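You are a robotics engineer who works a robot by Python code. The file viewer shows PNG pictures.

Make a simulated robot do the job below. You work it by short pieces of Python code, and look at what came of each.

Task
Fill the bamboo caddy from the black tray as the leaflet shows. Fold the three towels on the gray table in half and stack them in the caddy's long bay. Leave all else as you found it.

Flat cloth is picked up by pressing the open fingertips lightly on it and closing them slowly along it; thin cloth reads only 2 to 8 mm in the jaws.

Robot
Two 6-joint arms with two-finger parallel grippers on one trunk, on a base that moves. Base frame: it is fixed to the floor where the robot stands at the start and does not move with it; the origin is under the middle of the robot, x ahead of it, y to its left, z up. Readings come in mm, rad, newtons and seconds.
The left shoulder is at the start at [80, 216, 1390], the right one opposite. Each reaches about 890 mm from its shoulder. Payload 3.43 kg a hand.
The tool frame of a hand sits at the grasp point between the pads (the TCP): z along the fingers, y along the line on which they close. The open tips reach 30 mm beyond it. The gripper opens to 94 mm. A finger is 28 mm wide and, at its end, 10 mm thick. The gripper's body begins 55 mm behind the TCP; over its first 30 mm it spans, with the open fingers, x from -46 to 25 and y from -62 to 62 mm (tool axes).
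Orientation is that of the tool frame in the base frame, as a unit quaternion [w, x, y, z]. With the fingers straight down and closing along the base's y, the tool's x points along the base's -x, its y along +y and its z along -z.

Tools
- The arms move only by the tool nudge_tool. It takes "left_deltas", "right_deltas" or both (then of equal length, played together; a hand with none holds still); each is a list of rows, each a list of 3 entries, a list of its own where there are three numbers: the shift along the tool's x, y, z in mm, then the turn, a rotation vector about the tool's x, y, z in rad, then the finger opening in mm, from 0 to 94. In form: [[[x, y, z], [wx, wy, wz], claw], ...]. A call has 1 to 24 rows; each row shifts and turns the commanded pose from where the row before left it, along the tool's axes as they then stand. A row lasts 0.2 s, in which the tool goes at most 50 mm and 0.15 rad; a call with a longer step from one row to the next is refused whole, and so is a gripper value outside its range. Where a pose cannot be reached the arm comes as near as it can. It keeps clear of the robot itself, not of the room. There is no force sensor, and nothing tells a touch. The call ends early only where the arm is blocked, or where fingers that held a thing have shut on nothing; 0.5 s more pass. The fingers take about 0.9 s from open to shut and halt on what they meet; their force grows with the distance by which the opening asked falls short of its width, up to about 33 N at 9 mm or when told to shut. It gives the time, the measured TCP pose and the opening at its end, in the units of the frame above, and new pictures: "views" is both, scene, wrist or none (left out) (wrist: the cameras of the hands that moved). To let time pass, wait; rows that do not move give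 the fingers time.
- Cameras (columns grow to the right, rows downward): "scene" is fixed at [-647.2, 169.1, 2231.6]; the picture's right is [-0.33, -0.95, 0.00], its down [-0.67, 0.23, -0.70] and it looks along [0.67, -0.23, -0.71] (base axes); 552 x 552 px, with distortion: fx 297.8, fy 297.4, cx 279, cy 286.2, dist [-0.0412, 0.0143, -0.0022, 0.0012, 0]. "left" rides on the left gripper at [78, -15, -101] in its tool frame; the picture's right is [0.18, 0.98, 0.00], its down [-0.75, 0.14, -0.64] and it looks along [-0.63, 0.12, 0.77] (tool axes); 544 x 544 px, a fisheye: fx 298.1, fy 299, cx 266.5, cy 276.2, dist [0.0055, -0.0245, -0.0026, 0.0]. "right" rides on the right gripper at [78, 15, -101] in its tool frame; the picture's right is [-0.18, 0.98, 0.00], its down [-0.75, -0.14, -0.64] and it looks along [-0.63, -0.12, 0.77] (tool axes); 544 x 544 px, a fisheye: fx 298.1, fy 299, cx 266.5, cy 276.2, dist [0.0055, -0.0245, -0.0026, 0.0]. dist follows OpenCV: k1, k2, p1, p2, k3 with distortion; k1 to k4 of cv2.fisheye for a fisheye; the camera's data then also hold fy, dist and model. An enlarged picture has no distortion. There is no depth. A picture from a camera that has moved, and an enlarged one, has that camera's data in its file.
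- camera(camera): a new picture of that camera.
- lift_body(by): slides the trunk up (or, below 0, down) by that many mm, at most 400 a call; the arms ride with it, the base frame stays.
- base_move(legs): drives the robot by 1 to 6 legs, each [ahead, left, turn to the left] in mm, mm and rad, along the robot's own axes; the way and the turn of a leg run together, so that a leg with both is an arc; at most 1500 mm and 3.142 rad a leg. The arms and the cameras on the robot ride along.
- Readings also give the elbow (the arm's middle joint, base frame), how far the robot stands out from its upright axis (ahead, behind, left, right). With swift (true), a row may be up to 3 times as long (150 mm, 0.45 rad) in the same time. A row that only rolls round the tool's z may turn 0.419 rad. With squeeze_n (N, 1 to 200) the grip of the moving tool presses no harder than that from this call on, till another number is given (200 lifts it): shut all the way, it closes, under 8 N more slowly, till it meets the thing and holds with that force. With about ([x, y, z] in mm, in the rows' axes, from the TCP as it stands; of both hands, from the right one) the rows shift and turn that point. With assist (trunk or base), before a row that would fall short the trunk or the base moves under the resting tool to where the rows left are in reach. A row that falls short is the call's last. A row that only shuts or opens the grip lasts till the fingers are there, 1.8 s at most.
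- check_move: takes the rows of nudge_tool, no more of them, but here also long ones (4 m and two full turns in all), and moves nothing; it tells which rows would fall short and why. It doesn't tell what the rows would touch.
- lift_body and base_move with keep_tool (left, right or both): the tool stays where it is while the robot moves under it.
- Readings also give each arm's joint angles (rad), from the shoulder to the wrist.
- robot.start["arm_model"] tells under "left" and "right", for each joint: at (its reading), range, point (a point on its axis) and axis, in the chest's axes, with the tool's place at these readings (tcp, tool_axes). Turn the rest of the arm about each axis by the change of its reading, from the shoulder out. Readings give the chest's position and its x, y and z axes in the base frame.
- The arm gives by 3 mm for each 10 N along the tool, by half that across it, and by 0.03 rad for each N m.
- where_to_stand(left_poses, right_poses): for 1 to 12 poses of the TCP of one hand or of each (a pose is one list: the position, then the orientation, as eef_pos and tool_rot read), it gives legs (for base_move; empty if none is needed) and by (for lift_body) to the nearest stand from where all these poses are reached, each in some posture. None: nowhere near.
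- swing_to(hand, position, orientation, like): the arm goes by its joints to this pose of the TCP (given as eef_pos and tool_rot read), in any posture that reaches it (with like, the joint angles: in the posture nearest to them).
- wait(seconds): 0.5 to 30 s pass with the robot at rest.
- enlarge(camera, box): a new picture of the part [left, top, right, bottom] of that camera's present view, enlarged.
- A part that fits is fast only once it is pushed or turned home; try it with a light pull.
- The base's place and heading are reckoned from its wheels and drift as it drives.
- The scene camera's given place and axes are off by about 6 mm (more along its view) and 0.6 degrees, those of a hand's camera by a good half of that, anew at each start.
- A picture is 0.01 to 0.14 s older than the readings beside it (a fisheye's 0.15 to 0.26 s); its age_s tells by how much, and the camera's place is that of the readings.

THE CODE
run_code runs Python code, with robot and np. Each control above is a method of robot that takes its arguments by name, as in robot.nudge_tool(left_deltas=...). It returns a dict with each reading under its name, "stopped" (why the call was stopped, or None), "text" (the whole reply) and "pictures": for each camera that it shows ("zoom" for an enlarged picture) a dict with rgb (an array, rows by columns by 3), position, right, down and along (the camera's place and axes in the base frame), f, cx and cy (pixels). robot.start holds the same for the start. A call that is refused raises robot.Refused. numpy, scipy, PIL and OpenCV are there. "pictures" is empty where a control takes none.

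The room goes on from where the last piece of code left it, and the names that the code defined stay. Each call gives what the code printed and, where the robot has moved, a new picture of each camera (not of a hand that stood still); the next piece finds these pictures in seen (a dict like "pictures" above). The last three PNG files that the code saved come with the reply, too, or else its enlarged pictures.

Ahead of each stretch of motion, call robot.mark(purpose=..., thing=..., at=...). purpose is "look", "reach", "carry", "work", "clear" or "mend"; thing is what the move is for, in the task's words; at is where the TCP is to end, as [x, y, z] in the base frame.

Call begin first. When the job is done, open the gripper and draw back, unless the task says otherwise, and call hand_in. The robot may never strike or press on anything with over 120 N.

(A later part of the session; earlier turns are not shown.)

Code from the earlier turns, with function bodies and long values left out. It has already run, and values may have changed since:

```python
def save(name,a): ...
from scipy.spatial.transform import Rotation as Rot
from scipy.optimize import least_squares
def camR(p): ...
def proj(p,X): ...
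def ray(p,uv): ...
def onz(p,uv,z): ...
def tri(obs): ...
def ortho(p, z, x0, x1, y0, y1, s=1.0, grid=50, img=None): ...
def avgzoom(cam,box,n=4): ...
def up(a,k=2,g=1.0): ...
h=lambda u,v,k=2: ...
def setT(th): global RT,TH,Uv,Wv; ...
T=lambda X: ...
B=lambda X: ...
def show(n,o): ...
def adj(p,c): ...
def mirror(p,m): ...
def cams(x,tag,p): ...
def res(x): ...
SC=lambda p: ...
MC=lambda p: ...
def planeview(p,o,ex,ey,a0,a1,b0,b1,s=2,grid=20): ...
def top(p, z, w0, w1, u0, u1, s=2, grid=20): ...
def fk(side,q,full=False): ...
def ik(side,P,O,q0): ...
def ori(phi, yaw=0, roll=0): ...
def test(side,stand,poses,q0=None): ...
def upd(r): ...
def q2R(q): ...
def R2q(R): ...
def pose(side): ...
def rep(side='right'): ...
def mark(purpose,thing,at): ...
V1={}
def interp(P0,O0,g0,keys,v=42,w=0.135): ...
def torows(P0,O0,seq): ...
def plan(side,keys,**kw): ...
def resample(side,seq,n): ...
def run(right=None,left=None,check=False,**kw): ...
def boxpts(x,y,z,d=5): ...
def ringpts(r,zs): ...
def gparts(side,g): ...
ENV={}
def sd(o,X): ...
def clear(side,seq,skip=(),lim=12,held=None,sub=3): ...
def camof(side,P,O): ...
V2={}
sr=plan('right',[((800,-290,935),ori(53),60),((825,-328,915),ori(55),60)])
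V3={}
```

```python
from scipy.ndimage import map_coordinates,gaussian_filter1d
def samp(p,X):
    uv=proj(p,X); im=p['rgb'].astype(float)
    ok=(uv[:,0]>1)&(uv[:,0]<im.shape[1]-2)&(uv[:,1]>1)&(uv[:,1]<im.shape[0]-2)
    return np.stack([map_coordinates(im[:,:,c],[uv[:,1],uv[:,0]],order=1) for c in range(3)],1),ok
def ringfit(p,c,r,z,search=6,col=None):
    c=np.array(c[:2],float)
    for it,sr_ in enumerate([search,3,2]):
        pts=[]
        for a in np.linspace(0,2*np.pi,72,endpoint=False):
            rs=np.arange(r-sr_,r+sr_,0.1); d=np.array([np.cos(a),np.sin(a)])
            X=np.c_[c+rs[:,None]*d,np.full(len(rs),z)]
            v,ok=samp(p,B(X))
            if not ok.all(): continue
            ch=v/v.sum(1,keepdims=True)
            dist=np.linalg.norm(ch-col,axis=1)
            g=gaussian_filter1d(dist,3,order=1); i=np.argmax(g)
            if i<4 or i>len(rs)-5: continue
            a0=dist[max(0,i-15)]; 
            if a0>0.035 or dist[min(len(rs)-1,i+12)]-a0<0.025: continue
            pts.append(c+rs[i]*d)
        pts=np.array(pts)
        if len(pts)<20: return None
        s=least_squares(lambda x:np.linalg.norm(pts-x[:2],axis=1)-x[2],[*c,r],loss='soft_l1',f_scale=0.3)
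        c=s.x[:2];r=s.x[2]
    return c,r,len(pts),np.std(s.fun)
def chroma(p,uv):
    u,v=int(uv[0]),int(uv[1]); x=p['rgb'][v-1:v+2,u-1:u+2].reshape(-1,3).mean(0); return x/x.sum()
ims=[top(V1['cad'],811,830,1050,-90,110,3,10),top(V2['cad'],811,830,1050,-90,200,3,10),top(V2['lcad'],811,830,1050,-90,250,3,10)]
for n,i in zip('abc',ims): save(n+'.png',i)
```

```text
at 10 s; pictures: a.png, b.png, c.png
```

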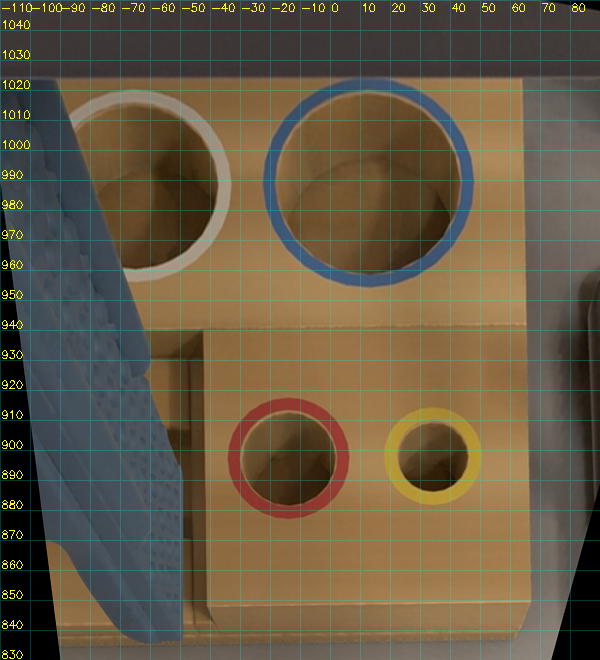

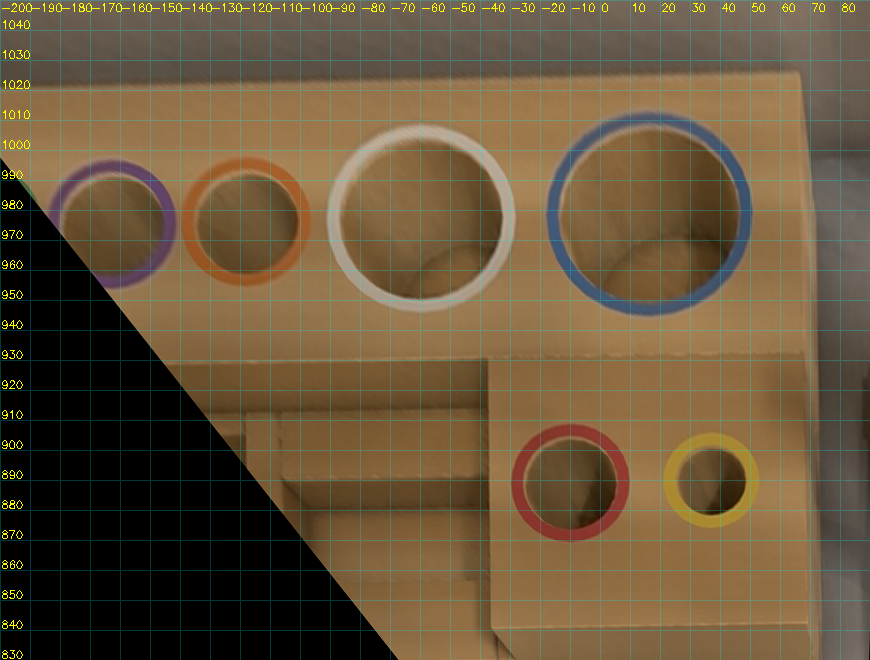

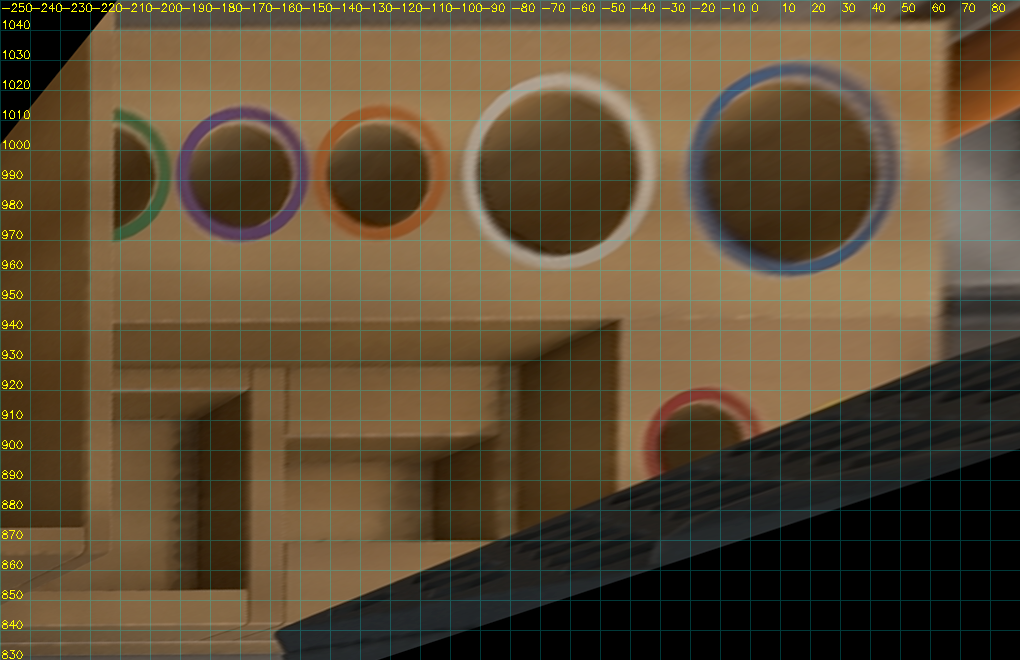

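```python
def tag(V,pid):
    for k,p in V.items():
        p['hand']='left' if (k.startswith('l') and k not in('low','ledge')) else 'right'; p['pid']=p['hand'][0]+str(pid)
tag(V1,1);tag(V2,2);tag(V3,3)
RC={'hB':chroma(V2['cad'],h(300,811)),'hW':chroma(V2['cad'],h(455,868)),'hO':chroma(V2['cad'],h(910,738)),'hP':chroma(V2['cad'],h(905,780)),'hR':chroma(V2['cad'],h(613,560)),'hY':chroma(V2['cad'],h(338,630)),'hG':chroma(V1['cad2'],h(586,745))}
RR={'hB':34.5,'hW':31.5,'hO':21.5,'hP':21.5,'hG':22,'hR':20,'hY':16}
OB=[]
def addring(p,n,uv=None,c=None,z=811):
    if c is None: c=T(onz(p,h(*uv),z))[0]
    f=ringfit(p,c,RR[n],z,col=RC[n],search=4)
    if f is None: print('fail',n); return
    print(p['pid'],n,np.round(f[0],1),round(f[1],2),f[2],round(f[3],2))
    OB.append((n,p,proj(p,B([*f[0],z]))[0],1.0))
for p,n,uv in [(V1['cad'],'hY',(315,546)),(V1['cad'],'hR',(587,500)),(V1['cad'],'hB',(483,880)),(V1['cad'],'hW',(850,828)),(V1['cad2'],'hG',(517,772)),
 (V2['cad'],'hY',(268,661)),(V2['cad'],'hR',(514,606)),(V2['cad'],'hB',(286,878)),(V2['cad'],'hW',(582,821)),(V2['cad'],'hO',(817,777)),(V2['cad2'],'hP',(396,938)),(V2['cad2'],'hG',(495,919)),
 (V2['lcad'],'hB',(388,690)),(V2['lcad'],'hW',(527,653)),(V2['lcad'],'hO',(660,619)),(V2['lcad'],'hP',(781,587)),(V3['rt'],'hY',(948,495)),(V3['rt'],'hW',(884,605))]:
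    addring(p,n,uv)
for n,c in[('hG',(988,219)),('hP',(988,173)),('hO',(988,127)),('hW',(988,67))]:
    addring(V1['lcad'],n,c=c)
def ap(n,*a,w=1.0):
    for p,uv in zip(a[::2],a[1::2]): OB.append((n,p,np.array(h(*uv)),w))
ap('cadFR',V1['cad'],(73,342),V2['cad'],(125,497))
ap('blkFL',V1['cad'],(744,215),V2['cad'],(807,337))
ap('blkBL',V1['cad'],(749,668),V2['cad'],(565,724),V2['lcad'],(335,613))
ap('seam',V1['cad'],(193,750),V2['cad'],(106,816))
ap('cadBR',V2['cad'],(93,991),V2['lcad'],(443,747))
ap('deckFL',V1['cad2'],(680,631),V2['cad2'],(677,829))
ap('bayFR',V1['cad2'],(937,316),V2['lcad'],(396,319))
ap('bayBR',V1['cad2'],(606,903),V2['cad2'],(478,991))
ap('dFR',V1['cad2'],(325,416),V2['cad2'],(599,664),V2['lcad'],(212,366))
ap('dFL',V1['cad2'],(768,335),V2['cad2'],(977,579))
ap('yTop',V1['tray'],(847,835),V2['mid'],(868,611),V3['rt'],(716,650))
ap('knob',V1['tray'],(238,785),V2['tray'],(692,849),V3['mid'],(763,44),w=0.7)
ap('oTop',V2['mid'],(893,1021),V2['lcad'],(345,941),V3['rt'],(434,826),w=0.7)
ap('gTop',V2['tray'],(789,1024),V3['mid'],(729,724),w=0.7)
ap('pTop',V2['tray'],(770,1063),V3['mid'],(401,812),V2['lcad'],(60,954),w=0.7)
ap('bTop',V2['mid'],(365,833),V3['rt'],(456,766),w=0.4)
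ap('jTop',V2['lcad'],(220,867),V3['rt'],(264,806),w=0.5)
ap('tFL',V1['tray'],(407,273),V2['tray'],(722,387))
FING=[(V3['mid'],(321,737),1,-1,60),(V3['mid'],(399,941),-1,-1,60),(V3['mid'],(915,629),1,1,60),(V1['tray'],(690,614),1,-1,94),(V1['tray'],(767,767),-1,-1,94),(V1['cad'],(800,137),1,1,94),(V1['cad'],(792,440),-1,1,94)]
CAL={'right':np.zeros(6),'left':np.zeros(6)};PE={}
def cc(p,cal=None,pe=None):
    cal=CAL[p['hand']] if cal is None else cal
    R=camR(p); q=dict(p); q['position']=p['position']+cal[:3]@R
    R2=Rot.from_rotvec(cal[3:]).as_matrix()@R
    if pe is None: pe=PE.get(p.get('pid'))
    if pe is not None:
        q['position']=q['position']+pe[:3]; R2=R2@Rot.from_rotvec(pe[3:]).as_matrix()
    q['right'],q['down'],q['along']=R2; return q
def toolcam(p,hand='right'):
    s=1 if hand=='right' else -1; q=dict(p); q['position']=np.array([78,15*s,-101.]); q['right'],q['down'],q['along']=MNT[hand]; return q
MNT={k:camR(robot.start['pictures'][k])@q2R(robot.start[k+'_tool_rot']) for k in('left','right')}
print(MNT, [(robot.start['pictures'][k]['position']-robot.start[k+'_eef_pos'])@q2R(robot.start[k+'_tool_rot']) for k in('left','right')])
def BA():
    global PT
    nm=sorted({o[0] for o in OB}); pids=sorted({o[1]['pid'] for o in OB})
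    nm=[n for n in nm if len({o[1]['pid'] for o in OB if o[0]==n})>1]
    ob=[o for o in OB if o[0] in nm]
    P0=np.array([tri([(o[1],o[2]) for o in ob if o[0]==n])[0] for n in nm])
    k0=15+6*len(pids)
    dc=[ray(o[1],o[2])[0]@camR(o[1]).T for o in ob]
    df=[ray(f[0],h(*f[1]))[0]@camR(f[0]).T for f in FING]
    deck=[nm.index(n) for n in nm if n[0]=='h' or n in('cadFR','blkFL','blkBL','seam','cadBR','deckFL')]
    def res(x):
        cal={'right':x[:6],'left':x[6:12]}; pe=dict(zip(pids,x[15:k0].reshape(-1,6))); P=x[k0:].reshape(-1,3); r=[];C={}
        for o,d in zip(ob,dc):
            p=o[1]
            if p['pid'] not in C: q=cc(p,cal[p['hand']],pe[p['pid']]); C[p['pid']]=(q['position'],camR(q))
            c,R=C[p['pid']]; v=R@(P[nm.index(o[0])]-c); r.append((v/np.linalg.norm(v)-d)/0.0008*o[3])
        for f,d in zip(FING,df):
            q=cc(toolcam(f[0]),cal['right'],np.zeros(6)); v=camR(q)@(np.array([f[2]*(14+x[12]),f[3]*(f[4]/2+x[13]),30+x[14]])-q['position']); r.append((v/np.linalg.norm(v)-d)/0.003)
        r+=[x[:3]/2.5,x[3:6]/0.005,x[6:9]/2.5,x[9:12]/0.005,x[12:15]/1.0]
        for v in pe.values(): r+=[v[:3]/0.6,v[3:]/0.0015]
        z=P[deck,2]; r.append((z-z.mean())/0.3)
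        return np.concatenate(r)
    s=least_squares(res,np.r_[np.zeros(k0),P0.ravel()],loss='soft_l1',x_scale='jac')
    x=s.x; CAL['right']=x[:6];CAL['left']=x[6:12]; PE.update(zip(pids,x[15:k0].reshape(-1,6)))
    PT={n:RT@p for n,p in zip(nm,x[k0:].reshape(-1,3))}
    print('cost',s.cost,'cal',np.round(x[:15],4)); print({k:np.round(v,4).tolist() for k,v in PE.items()})
    for n in nm: print(n,np.round(PT[n],1),tri([(cc(o[1]),o[2]) for o in ob if o[0]==n])[1])
BA()
```

```text
r1 hY [898.2 -34.1] 16.45 72 0.25
r1 hR [897.4  14. ] 20.1 72 0.06
fail hB
r1 hW [988.2  65.2] 32.17 47 0.15
r1 hG [985.9 217.4] 21.5 42 0.14
r2 hY [890.4 -36.8] 15.84 68 0.54
r2 hR [889.1  10. ] 19.56 72 0.11
fail hB
r2 hW [977.4  59.8] 31.48 72 0.17
r2 hO [976.3 118.3] 21.44 50 0.22
fail hP
fail hG
l2 hB [993.4 -14.2] 35.96 33 0.39
l2 hW [992.8  64. ] 32.63 60 0.46
l2 hO [992.4 123.6] 22.01 25 0.11
l2 hP [992.1 169.4] 21.75 46 0.13
fail hY
fail hW
fail hG
l1 hP [990.6 169.5] 21.41 72 0.37
l1 hO [990.9 124.3] 21.83 71 0.12
l1 hW [991.1  65.1] 32.02 72 0.13
{'left': array([[ 1.84866699e-01,  9.82733100e-01, -7.33599799e-04],
       [-7.53104558e-01,  1.41118628e-01, -6.42676814e-01],
       [-6.31432975e-01,  1.19295862e-01,  7.66128837e-01]]), 'right': array([[-1.837e-01,  9.830e-01,  6.000e-04],
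       [-7.534e-01, -1.404e-01, -6.425e-01],
       [-6.314e-01, -1.185e-01,  7.663e-01]])} [array([  77.4679187 ,  -15.45669253, -100.82461123]), array([  78.5,   13.7, -100.7])]
cost 27.563702306505533 cal [ 1.8915e+00  9.3500e-02  7.1030e+00  6.0000e-03  9.0000e-03 -2.1000e-03
  4.5140e-01 -1.0033e+00  8.2900e-01 -3.2000e-03  1.3000e-03  3.6000e-03
 -3.7850e-01  1.1241e+00  3.2180e-01]
{'l1': [0.0053, 0.0217, 0.0228, -0.0001, 0.0, 0.0001], 'l2': [0.036, -0.0152, -0.09, 0.0003, -0.0005, 0.0001], 'r1': [-0.2761, -0.6292, 0.2565, 0.0003, -0.0, 0.0009], 'r2': [-0.2102, 0.3791, -0.2108, 0.0024, 0.0013, -0.0011], 'r3': [0.5565, 0.109, 0.0292, -0.0013, -0.001, 0.0004]}
bTop [ 892.  -201.7  869.4] [0.6, 0.6]
bayBR [1044.9  248.8  820.6] [1.1, 1.1]
bayFR [852.  242.1 823. ] [0.1, 0.1]
blkBL [945.7  39.5 807.4] [0.3, 0.3, 0.4]
blkFL [853.3  38.4 807.6] [0.2, 0.2]
cadBR [1043.5  -67.2  807.6] [0.1, 0.1]
cadFR [854.5 -68.7 807.5] [0.1, 0.1]
dFL [864.2 234.9 796.3] [0.3, 0.3]
dFR [865.  136.9 795.7] [0.4, 0.4, 0.1]
deckFL [942.7 239.8 807.7] [0.3, 0.3]
gTop [ 951.4 -320.2  877.6] [0.5, 0.5]
hO [993.1 121.3 807.7] [0.1, 0.1, 0.1]
hP [992.8 167.2 807.7] [0.2, 0.2]
hR [902.4  11.2 807.7] [0.1, 0.1]
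hW [993.4  61.5 807.7] [0.2, 0.1, 0.1, 0.1]
hY [903.1 -36.7 807.8] [0.1, 0.1]
jTop [1044.9 -238.9  840. ] [0.2, 0.2]
knob [ 867.  -302.5  813.4] [0.3, 0.4, 0.2]
oTop [1049.  -125.8  873.5] [0.4, 0.2, 0.4]
pTop [1046.  -411.1  873.9] [0.1, 0.2, 0.1]
seam [946.3 -67.7 807.7] [0.2, 0.2]
tFL [ 752.2 -178.7  795.2] [0.1, 0.1]
yTop [ 895.6 -112.5  845.4] [0.1, 0.1, 0.2]
at 10 s; pictures: none, as the robot has not moved
```

```python
def tcam(p):
    q=cc(p); q['position']=RT@q['position']
    for k in('right','down','along'): q[k]=RT@q[k]
    return q
def sil(q,c,r,zs,search=3.0,sides=(-1,1),ax=(0,0),z0=0,thr=1.2):
    # q table-frame camera; returns list of (z,side,ray)
    out=[]
    for z in zs:
        cz=np.array([c[0]+ax[0]*(z-z0),c[1]+ax[1]*(z-z0)]); d=cz-q['position'][:2]; D=np.linalg.norm(d); d/=D; n=np.array([-d[1],d[0]])
        for s in sides:
            ts=np.arange(r-search,r+search,0.05); al=np.arcsin(r/D); m=s*n*np.cos(al)-d*np.sin(al)
            X=np.c_[cz+ts[:,None]*m,np.full(len(ts),z)]
            v,ok=samp(q,X)
            if not ok.all(): continue
            g=np.linalg.norm(gaussian_filter1d(v,4,axis=0,order=1),axis=1); i=np.argmax(g)
            if i<5 or i>len(ts)-6 or g[i]*20<thr*10: continue
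            dd=X[i]-q['position']; out.append((z,s,q['position'],dd/np.linalg.norm(dd)))
    return out
def cylfit(views,c,r,zs,fixr=False,search=3.5,pr=True):
    c=np.array(c[:2],float)
    for sr_ in(search,1.8):
        E=[]
        for v in views:
            p,sd_=(v if isinstance(v,tuple) else (v,(-1,1))); E+=sil(tcam(p),c,r,zs,sr_,sd_)
        def f(x):
            rr=r if fixr else x[2]; o=[]
            for z,s,P,d in E:
                d2=d[:2]/np.linalg.norm(d[:2]); n=np.array([-d2[1],d2[0]]); o.append(-(x[:2]-P[:2])@n*s-rr)
            return np.r_[o,(x[:2]-c)*0.01,(x[2]-r)*0.01]
        s=least_squares(f,[*c,r],loss='soft_l1',f_scale=0.2); c=s.x[:2]; r=r if fixr else s.x[2]
    if pr: print(np.round(c,1),'r',round(r,2),'n',len(E),'res',round(np.median(np.abs(s.fun)),2))
    return c,r
CY={}
CY['green']=cylfit([V3['mid'],V2['tray'],V3['low']],PT['gTop'],15.5,np.arange(795,850,6))
CY['purple']=cylfit([V3['mid'],(V2['tray'],(-1,)),V3['low']],PT['pTop'],15.5,np.arange(795,850,6))
CY['orange']=cylfit([V2['mid'],V2['lcad']],PT['oTop'],15.5,np.arange(812,850,5))
CY['yellow']=cylfit([V2['mid'],V1['tray'],V3['rt']],PT['yTop'],9.5,np.arange(795,840,5))
CY['blue']=cylfit([V2['mid'],V3['rt']],PT['bTop'],28,np.arange(795,860,6))
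CY['jar']=cylfit([V2['lcad'],V3['rt'],(V2['mid'],(1,))],PT['jTop'],26,np.arange(800,835,5))
print('red',T(tri([(cc(V2['lcad']),h(112,929)),(cc(V3['mid']),h(614,738)),(cc(V2['tray']),h(835,1040))])[0]))
def tz(p,uvs,z): 
    q=tcam(p); return onz(q,[h(*x) for x in uvs],z)
def onw(p,uvs,w,ax=0):
    q=tcam(p); d=ray(q,[h(*x) for x in uvs]); return np.round(q['position']+d*((w-q['position'][ax])/d[:,ax])[:,None],1)
print('green base',onw(V3['mid'],[(662,151)],CY['green'][0][0]-CY['green'][1]))
print('purple base',onw(V3['mid'],[(340,427)],CY['purple'][0][0]-CY['purple'][1]))
print('orange base',onw(V2['mid'],[(850,673)],CY['orange'][0][0]-CY['orange'][1]))
print('blue base',onw(V2['mid'],[(330,269)],CY['blue'][0][0]-CY['blue'][1]*0.95))
print('yellow base',onw(V2['mid'],[(824,245)],CY['yellow'][0][0]-CY['yellow'][1]))
print('green shoulder, cap',onw(V3['mid'],[(625,600),(794,574),(654,641),(779,619),(668,731),(790,712)],CY['green'][0][0]))
for z in(779,781):
    print('wall',z,tz(V3['mid'],[(110,532),(440,467),(850,381)],z).tolist(),tz(V2['mid'],[(600,788),(1000,705)],z).tolist(),tz(V2['lcad'],[(200,712)],z).tolist())
print('caddy base',onw(V2['cad'],[(104,367),(600,237)],854.3))
save('a.png',up(V2['ledge']['rgb'],2,0.8));save('b.png',up(V2['lledge']['rgb'],2,0.7))
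```

```text
[ 950.8 -320.4] r 15.7 n 57 res 0.16
[1047.2 -411.3] r 16.18 n 39 res 0.27
[1048.1 -125.5] r 15.99 n 32 res 0.03
[ 896.2 -112.6] r 9.98 n 54 res 0.1
[ 895.  -202.3] r 28.85 n 44 res 0.07
[1045.3 -239.6] r 26.08 n 35 res 0.09
red [1047.2 -352.4  863.3]
green base [[ 935.1 -316.8  786.4]]
purple base [[1031.1 -405.7  781.5]]
orange base [[1032.1 -123.8  781.8]]
blue base [[ 867.6 -189.5  786.5]]
yellow base [[ 886.2 -111.3  785.3]]
green shoulder, cap [[ 950.8 -335.6  852.7]
 [ 950.8 -304.8  853.7]
 [ 950.8 -331.5  860.9]
 [ 950.8 -308.6  861. ]
 [ 950.8 -331.5  877.2]
 [ 950.8 -309.1  877.6]]
wall 779 [[1076.9, -490.6, 779.0], [1078.8, -392.9, 779.0], [1077.2, -279.1, 779.0]] [[1077.6, -206.3, 779.0], [1071.0, -83.9, 779.0]] [[1025.3, -239.1, 779.0]]
wall 781 [[1071.1, -487.8, 781.0], [1073.0, -391.7, 781.0], [1071.4, -279.6, 781.0]] [[1073.5, -205.2, 781.0], [1067.0, -84.1, 781.0]] [[1021.8, -230.3, 781.0]]
caddy base [[854.3 -68.5 781.8]
 [854.3  13.1 780. ]]
at 10 s; pictures: a.png, b.png
```

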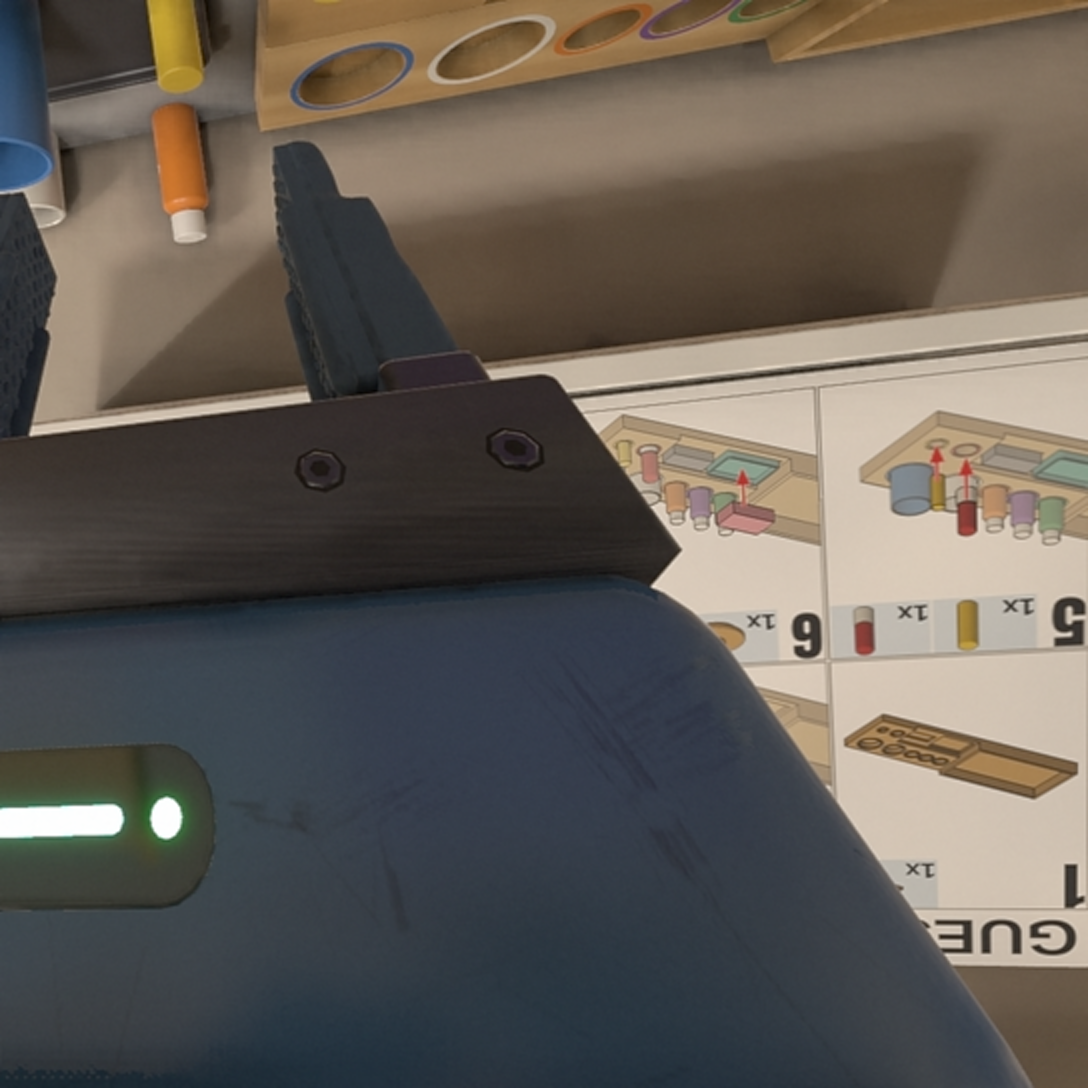

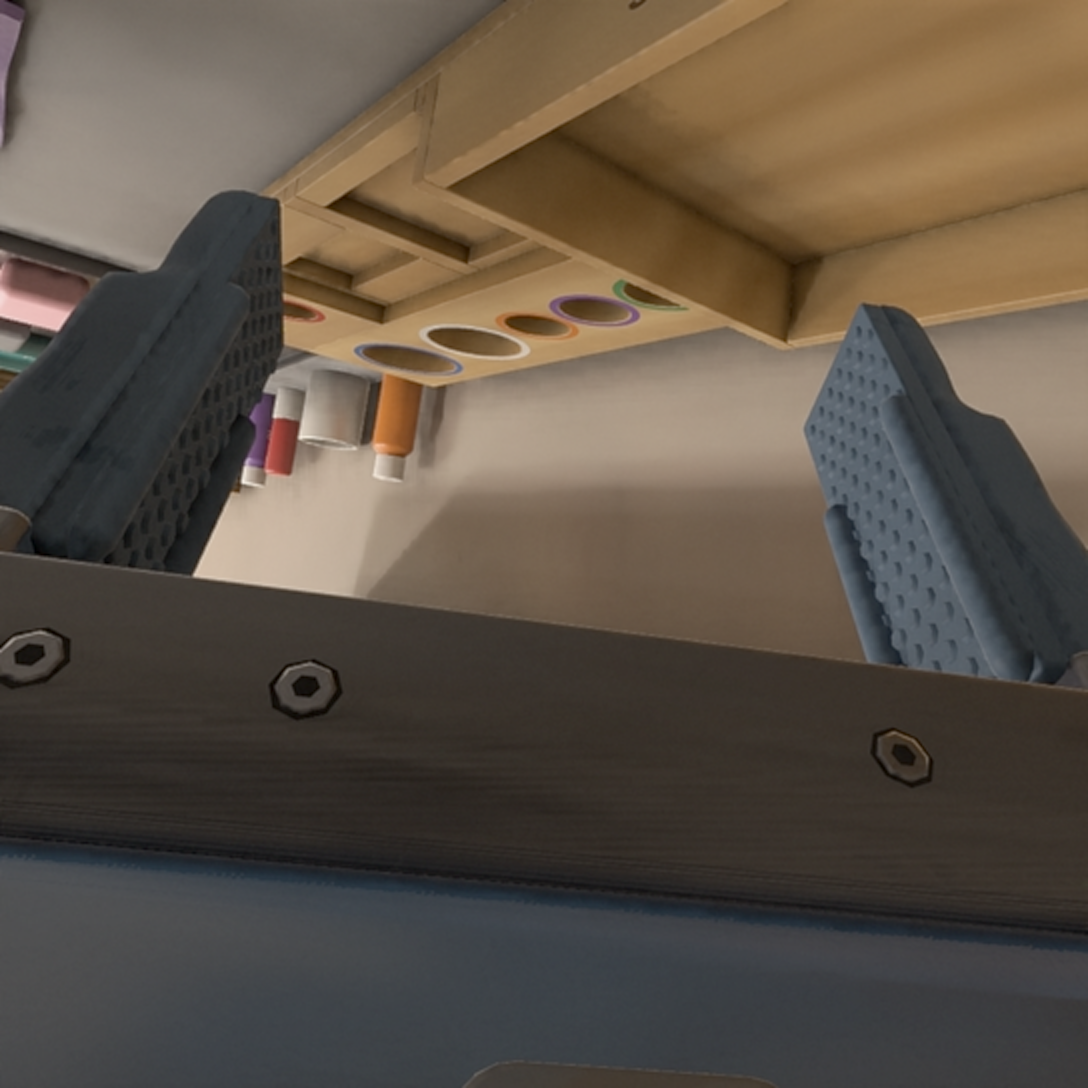

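```python
def line_u(obs):
    A=[];b=[]
    for p,uv in obs:
        q=tcam(p); d=ray(q,h(*uv))[0]; n=np.array([-d[2],d[0]]); n/=np.linalg.norm(n); A.append(n); b.append(n@q['position'][[0,2]])
    return np.round(np.linalg.lstsq(np.array(A),np.array(b),rcond=None)[0],1)
print('ledge bottom front',line_u([(V2['ledge'],(850,324)),(V3['rt'],(800,988))]))
print('ledge bottom back',onw(V3['rt'],[(800,932)],1069),onw(V2['ledge'],[(850,318)],1069))
print(onw(V3['rt'],[(800,988),(800,1015)],940),onw(V2['ledge'],[(850,324),(850,360)],940))
def tl(p): return cc(toolcam(p,p['hand']),pe=np.zeros(6))
save('a.png',planeview(tl(V3['mid']),[14,0,0],[0,1,0],[0,0,1],-70,70,-50,45,7,5))
save('b.png',planeview(tl(V2['ledge']),[14,0,0],[0,1,0],[0,0,1],-70,70,-60,45,7,5))
save('c.png',top(cc(V1['tray2']),800,720,1060,-560,-200,2.5,20))
```

```text
ledge bottom front [939.3 983.8]
ledge bottom back [[1069.   112.8  985.8]] [[1069.   270.3  983. ]]
[[940.  -38.2 984.1]
 [940.  -38.4 996.6]] [[940.  148.1 983.9]
 [940.  144.3 998.5]]
at 10 s; pictures: a.png, b.png, c.png
```

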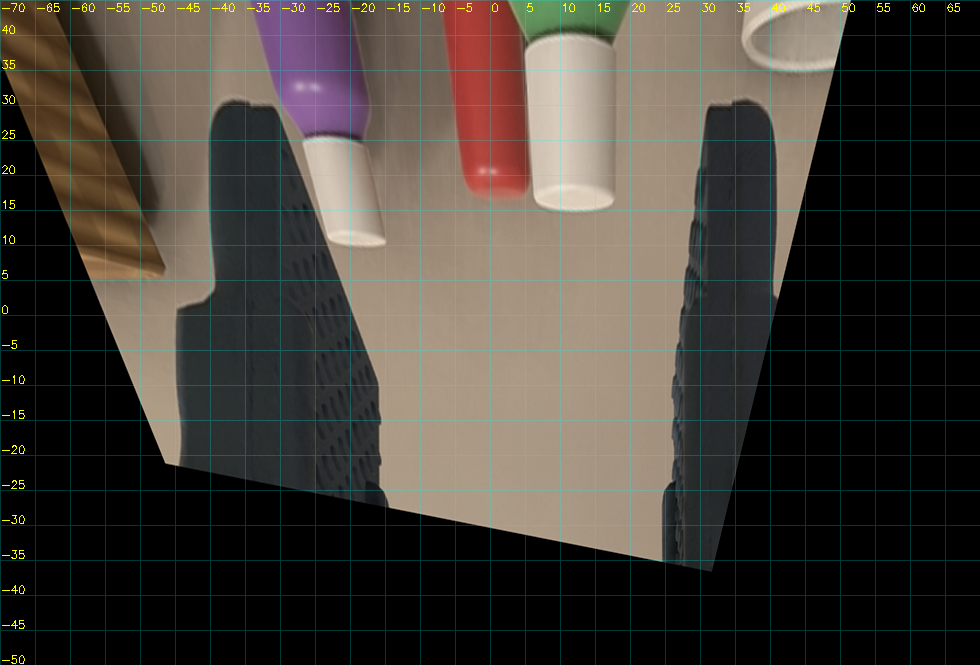

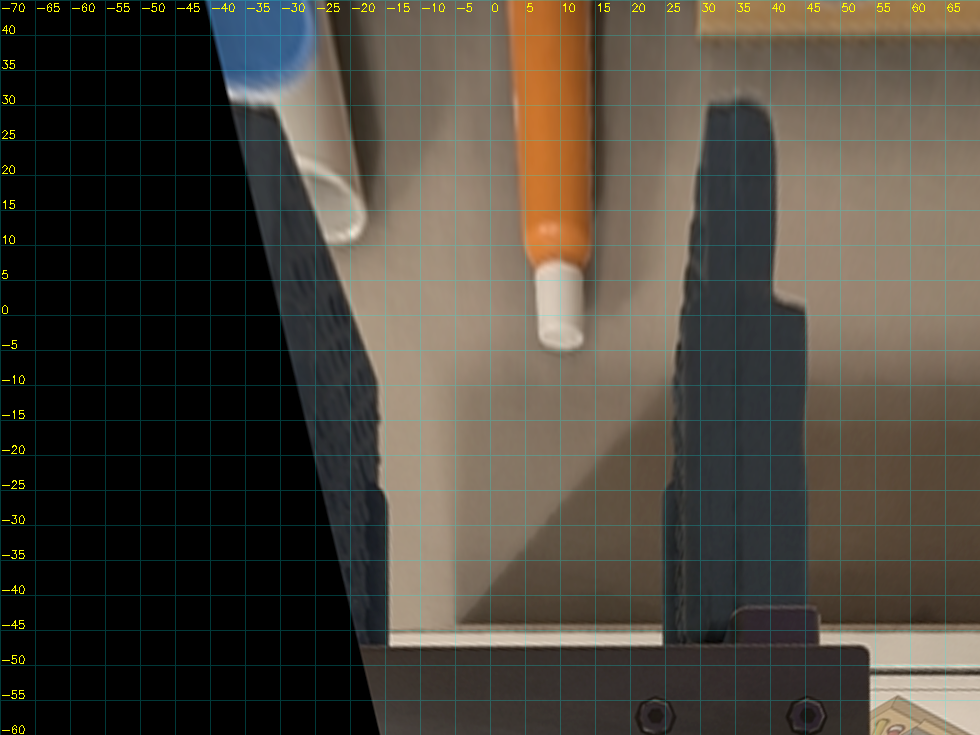

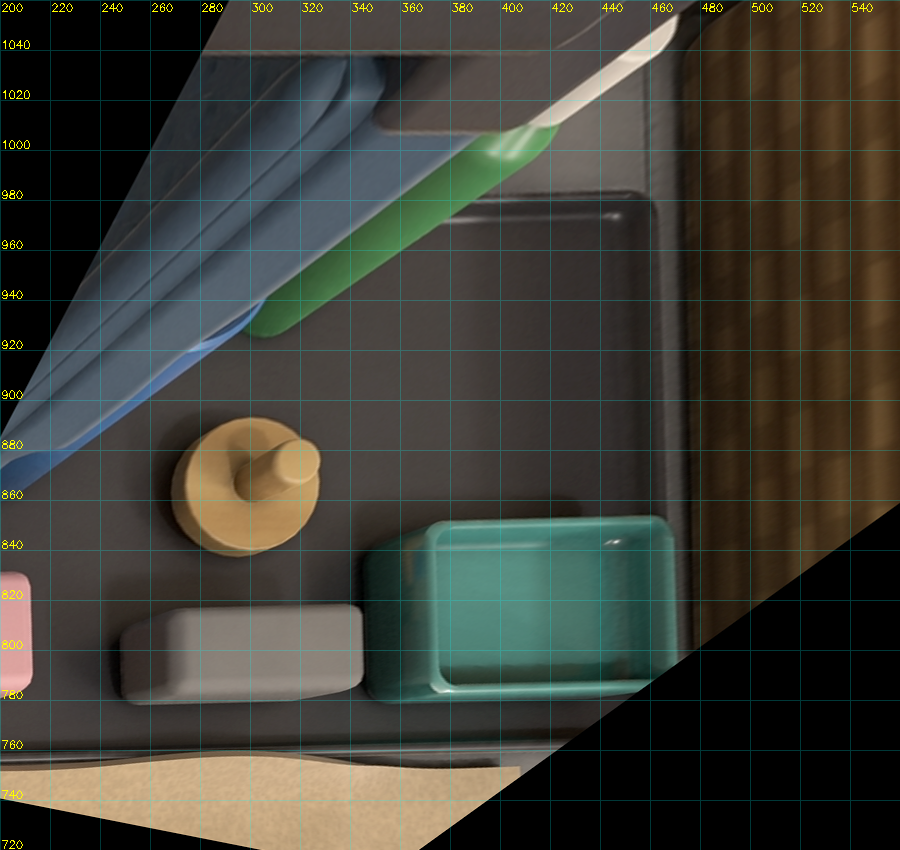

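```python
print('basket',onw(V3['mid'],[(52,548),(112,885)],1055),onw(V3['low'],[(0,384),(0,768),(650,762)],-497,1))
def gparts(side,g):
    s=1 if side=='right' else -1; o=g/2
    d={'fing':np.vstack([boxpts((-14,14),(o,o+10),(2,30),3),boxpts((-14,14),(-o-10,-o),(2,30),3),boxpts((-14,14),(o,o+15),(-48,2),4),boxpts((-14,14),(-o-15,-o),(-48,2),4)]),
    'body':np.vstack([boxpts((-20,20),(-60,60),(-60,-45),7),boxpts((-25,25),(-62,62),(-105,-55),7),boxpts((-46,-22),(-35,35),(-102,-55),6)]),
    'wrist':ringpts([35,35,35,35,32,30,30,36,40,36,25],[-105,-115,-125,-140,-150,-160,-175,-190,-205,-222,-238]),
    'cam':np.vstack([boxpts((70,99),(s*15-16,s*15+16),(-128,-95),5),boxpts((33,75),(s*15-14,s*15+8),(-140,-115),6)])}
    return d
ZT=781.5;ZTR=785.5;ZD=807.7
ENV.clear()
ENV.update(table=('box',(478,-495,700),(1069,565,ZT)),wall=('box',(1069,-1500,0),(1200,900,2000)),side=('box',(-500,590,0),(1100,700,2000)),
 ledge=('box',(939,-230,983.5),(1069,300,999)),leaf=('box',(950,-185,999),(1069,265,1300)),deck=('box',(852,-69,ZT),(1044,242,ZD)),
 bayR=('box',(852,241,ZT),(1044,249,823)),bayF=('box',(852,241,ZT),(860,548,823)),bayL=('box',(852,540,ZT),(1044,548,823)),bayB=('box',(1036,241,ZT),(1044,548,823)),
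 basket=('box',(760,-800,ZT),(1069,-492,895)),tray=('box',(750,-490,ZT),(995,-88,ZTR)),
 blue=('cyl',(895,-202.3),29,ZTR,870),yellow=('cyl',(896.2,-112.6),10,ZTR,846),green=('cyl',(950.8,-320.4),16,ZTR,878),purple=('cyl',(1047,-411.3),16,ZT,874),orange=('cyl',(1048.2,-125.5),16,ZT,874),jar=('cyl',(1045.3,-239.6),26,ZT,841),red=('cyl',(1047,-352.4),14,ZT,864),
 lid=('cyl',(867,-302.5),27,ZTR,797),knob=('cyl',(867,-302.5),8,ZTR,814),gbox=('box',(778,-338,ZTR),(818,-262,810)),dish=('box',(783,-462,ZTR),(855,-366,803)),soap=('box',(780,-212,ZTR),(832,-132,810)),tan=('box',(500,-420,ZT),(756,-175,796)))
ENV['tray.b']=('box',(985,-490,ZT),(995,-88,795));ENV['tray.l']=('box',(750,-97,ZT),(995,-88,795));ENV['tray.f']=('box',(750,-490,ZT),(760,-88,795))
def tcp_for(c,zg,phi,yaw=0,a=17):
    O=ori(phi,yaw); return np.array([c[0],c[1],zg])-a*O[:,2],O
Pg,Og=tcp_for(CY['green'][0],ZTR+53,52); print(Pg)
sr=plan('right',[(Pg+[-42,0,18],Og,56,35)])
s2=interp(*sr[-1],[(Pg,Og,56,25)])
clear('right',sr+s2,lim=20)
mark('reach','green bottle',Pg)
r=run(sr)
V4={'mid':avgzoom('right',[150,90,370,310])};tag(V4,4)
print(cylfit([V4['mid'],V3['mid'],V2['tray']],CY['green'][0],16,np.arange(795,850,6)))
print(cylfit([V4['mid']],CY['green'][0],16,np.arange(795,850,6),fixr=True))
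print(cylfit([V4['mid']],CY['purple'][0],16,np.arange(795,850,6),fixr=True))
save('a.png',up(V4['mid']['rgb'],2,0.8))
```

```text
basket [[1055.  -497.3  787.7]
 [1055.  -498.5  879.5]] [[ 780.7 -497.   788.9]
 [ 766.7 -497.   880.9]
 [1049.9 -497.   880.3]]
[ 937.42140913 -320.37440156  848.96624508]
  clearance: [(12.0, ('fing', 'green'), 4.0), (19.4, ('cam', 'gbox'), 4.0)]
right P [ 895.6 -320.1  867.3] tilt 52.3 z [ 0.791  0.003 -0.612] y [-0.002  1.     0.003] open 56.3 q [0.459, 0.281, 0.0, 1.597, 0.421, -1.059, -0.508] elb [ 452.2 -181.6  932. ] chest z 1270.3 t 11.2
[ 950.7 -320.3] r 15.67 n 43 res 0.15
(array([ 950.71430163, -320.29275916]), np.float64(15.668720474681905))
[ 950.8 -322. ] r 16 n 4 res 0.04
(array([ 950.80660863, -322.01608505]), 16)
[1040.2 -406.7] r 16 n 10 res 0.45
(array([1040.18711037, -406.74432623]), 16)
at 11 s; pictures: scene, right, a.png
```

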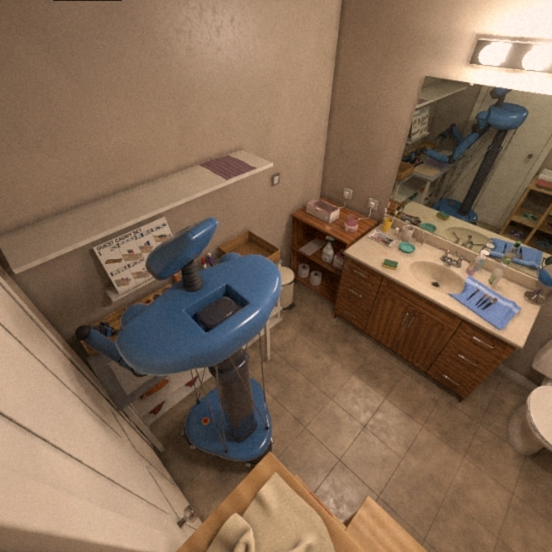

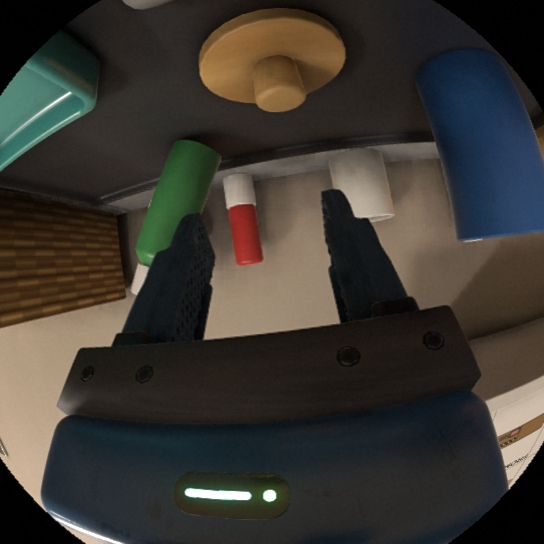

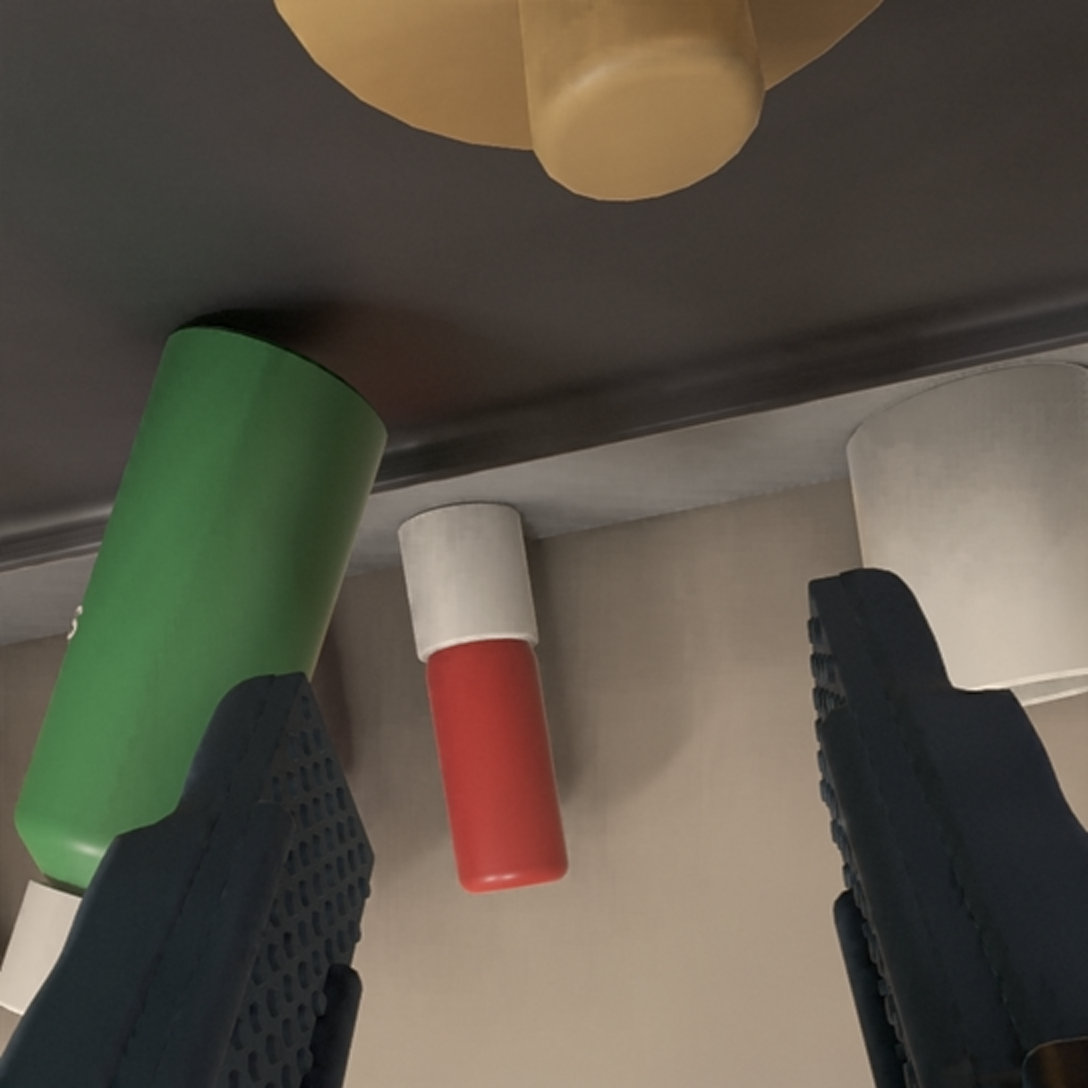

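```python
r=robot.camera(camera='right'); print(r['text'][:200], r['pictures']['right']['age_s'])
a=r['pictures']['right']['rgb']
print(np.abs(a.astype(float)-seen['right']['rgb']).mean())
zz=avgzoom('scene',[165,225,257,317],2)
zm4=avgzoom('scene',[385,110,477,202],2)
save('a.png',up(a,2,0.8));save('b.png',up(zz['rgb'],2,0.8));save('c.png',up(zm4['rgb'],2,0.8))
```

```text
taken 0.225
1.728045928849481
at 11 s; pictures: a.png, b.png, c.png
```

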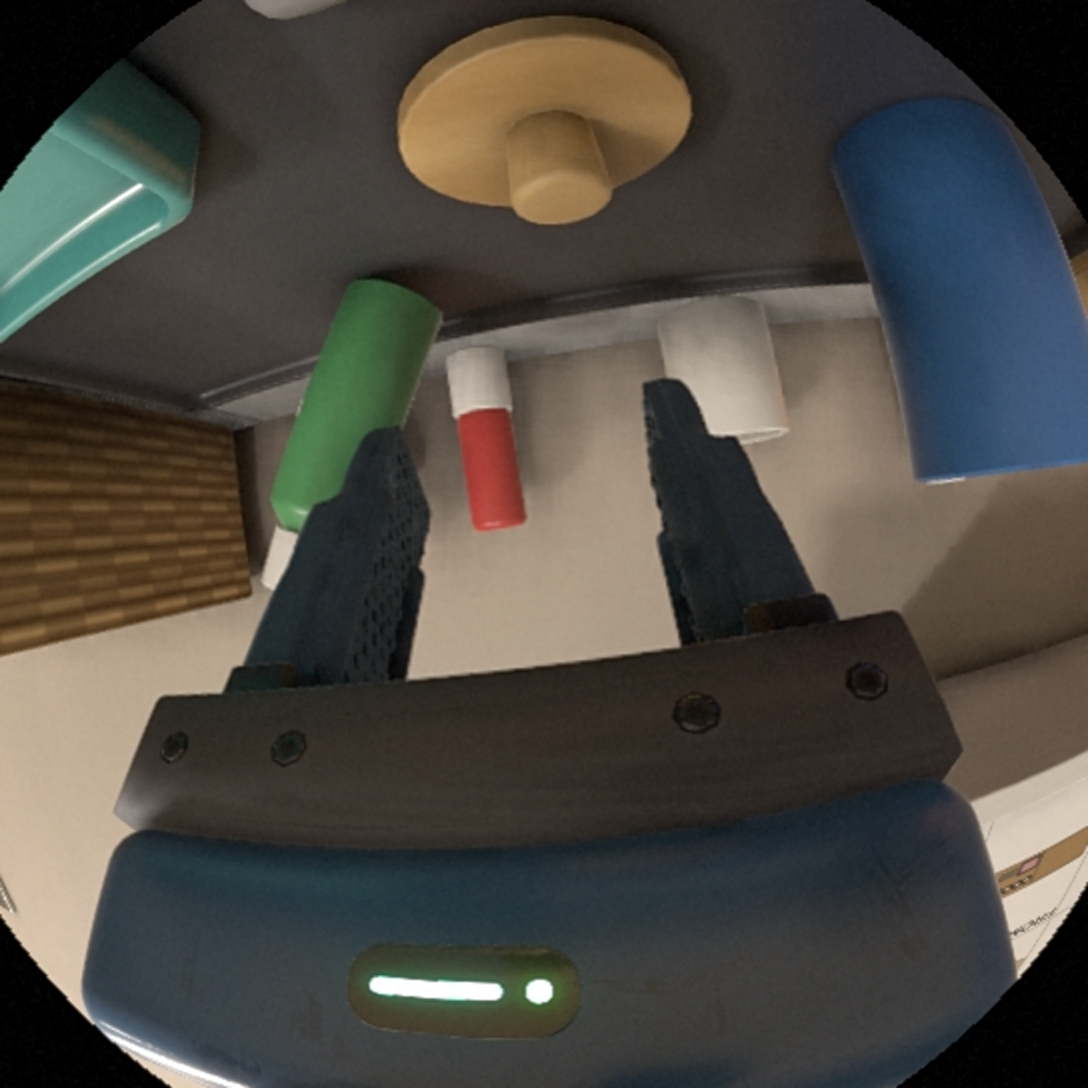

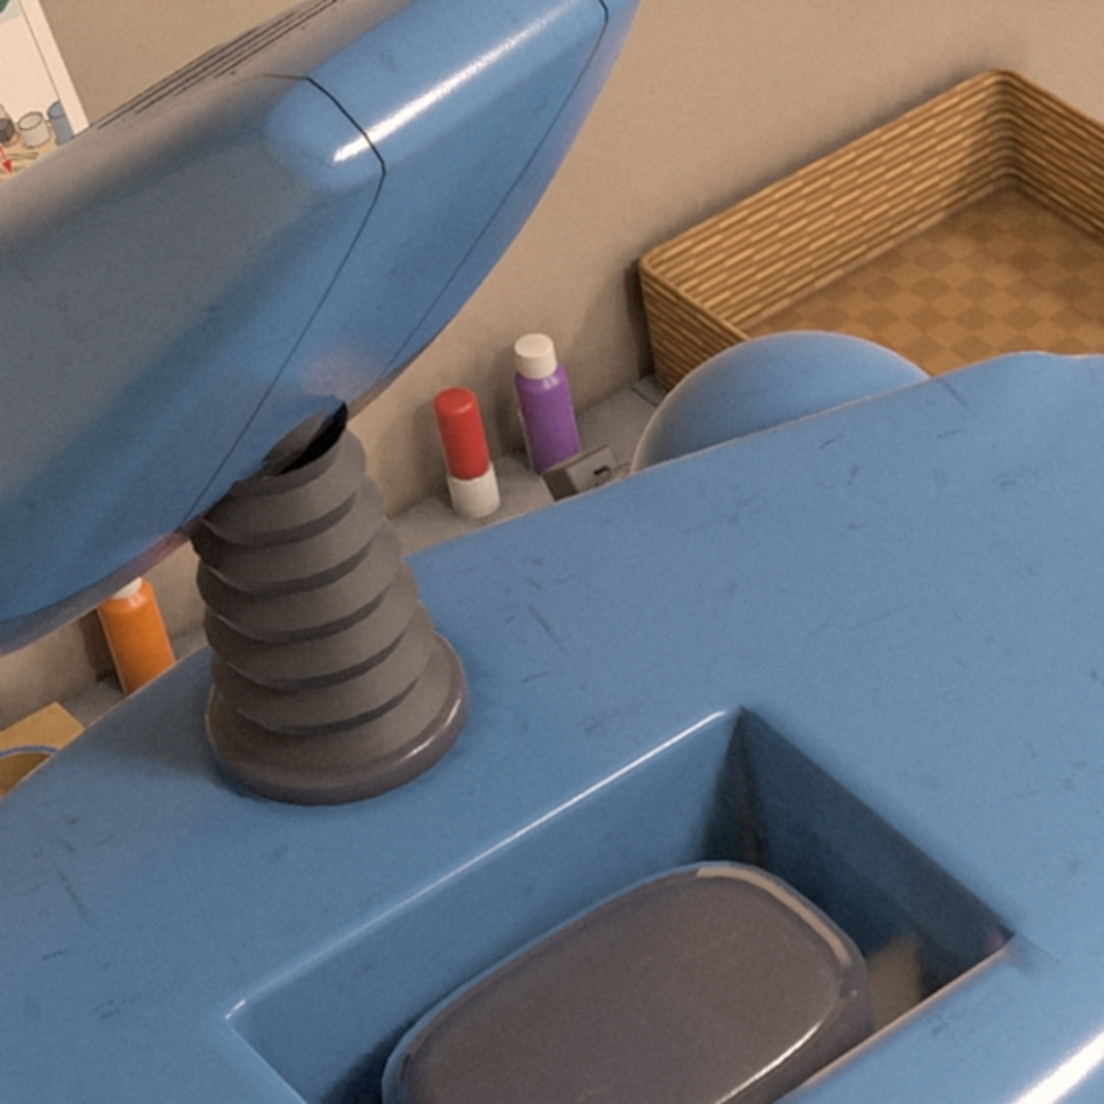

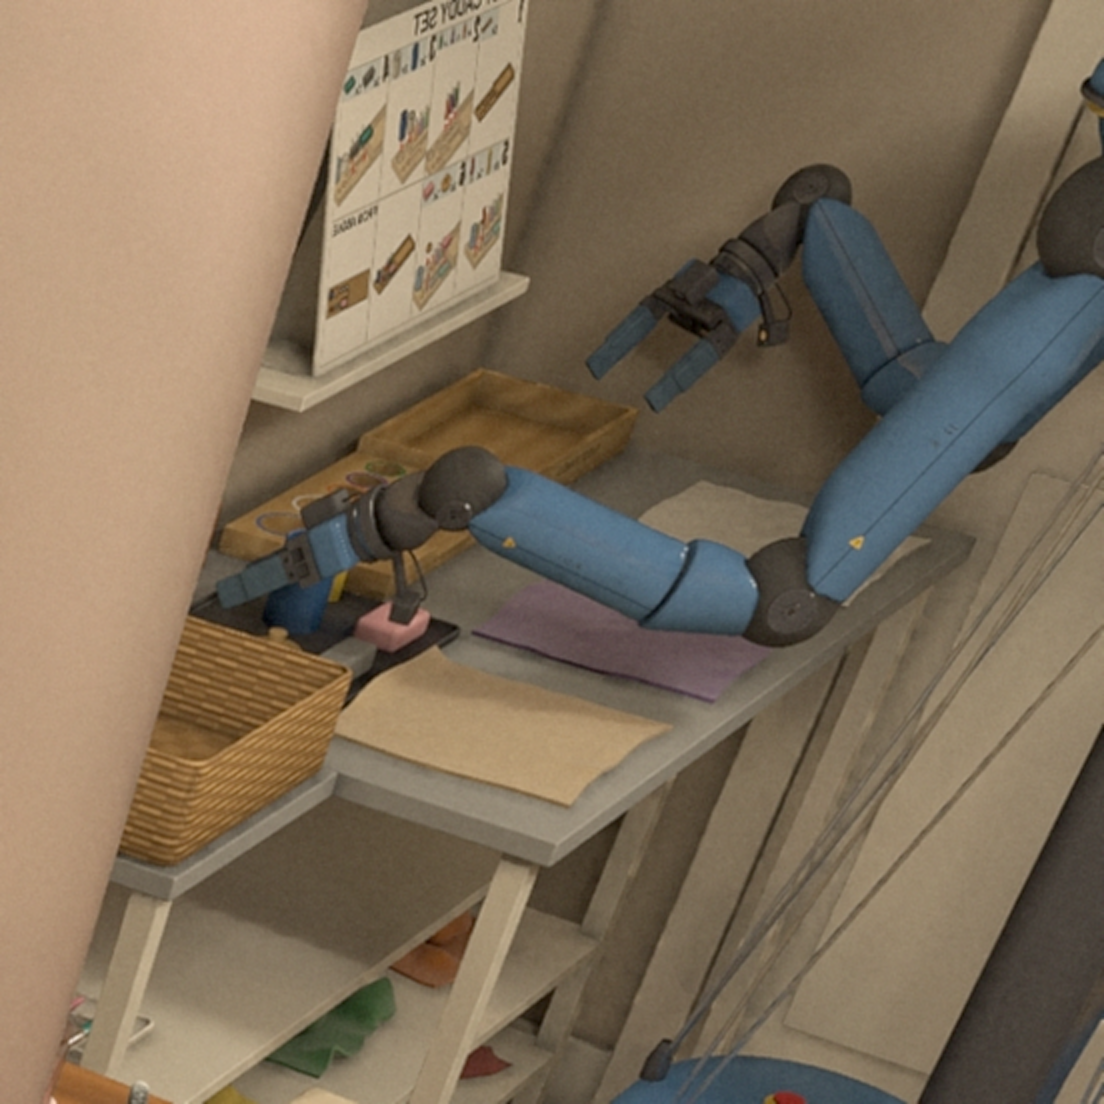

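```python
r=upd(robot.wait(seconds=2.0)); rep('right')
a=robot.camera(camera='right')['pictures']['right']
V4={'r':a,'mid':avgzoom('right',[20,80,260,320])};tag(V4,4)
save('a.png',up(a['rgb'],2,0.8));save('b.png',up(V4['mid']['rgb'],2,0.8))
```

```text
right P [ 895.5 -320.2  867.1] tilt 52.3 z [ 0.791  0.005 -0.611] y [-0.003  1.     0.005] open 56.3 q [0.459, 0.279, 0.0, 1.597, 0.421, -1.059, -0.508] elb [ 452.2 -181.6  932. ] chest z 1270.3 t 13.2
at 13 s; pictures: scene, a.png, b.png
```

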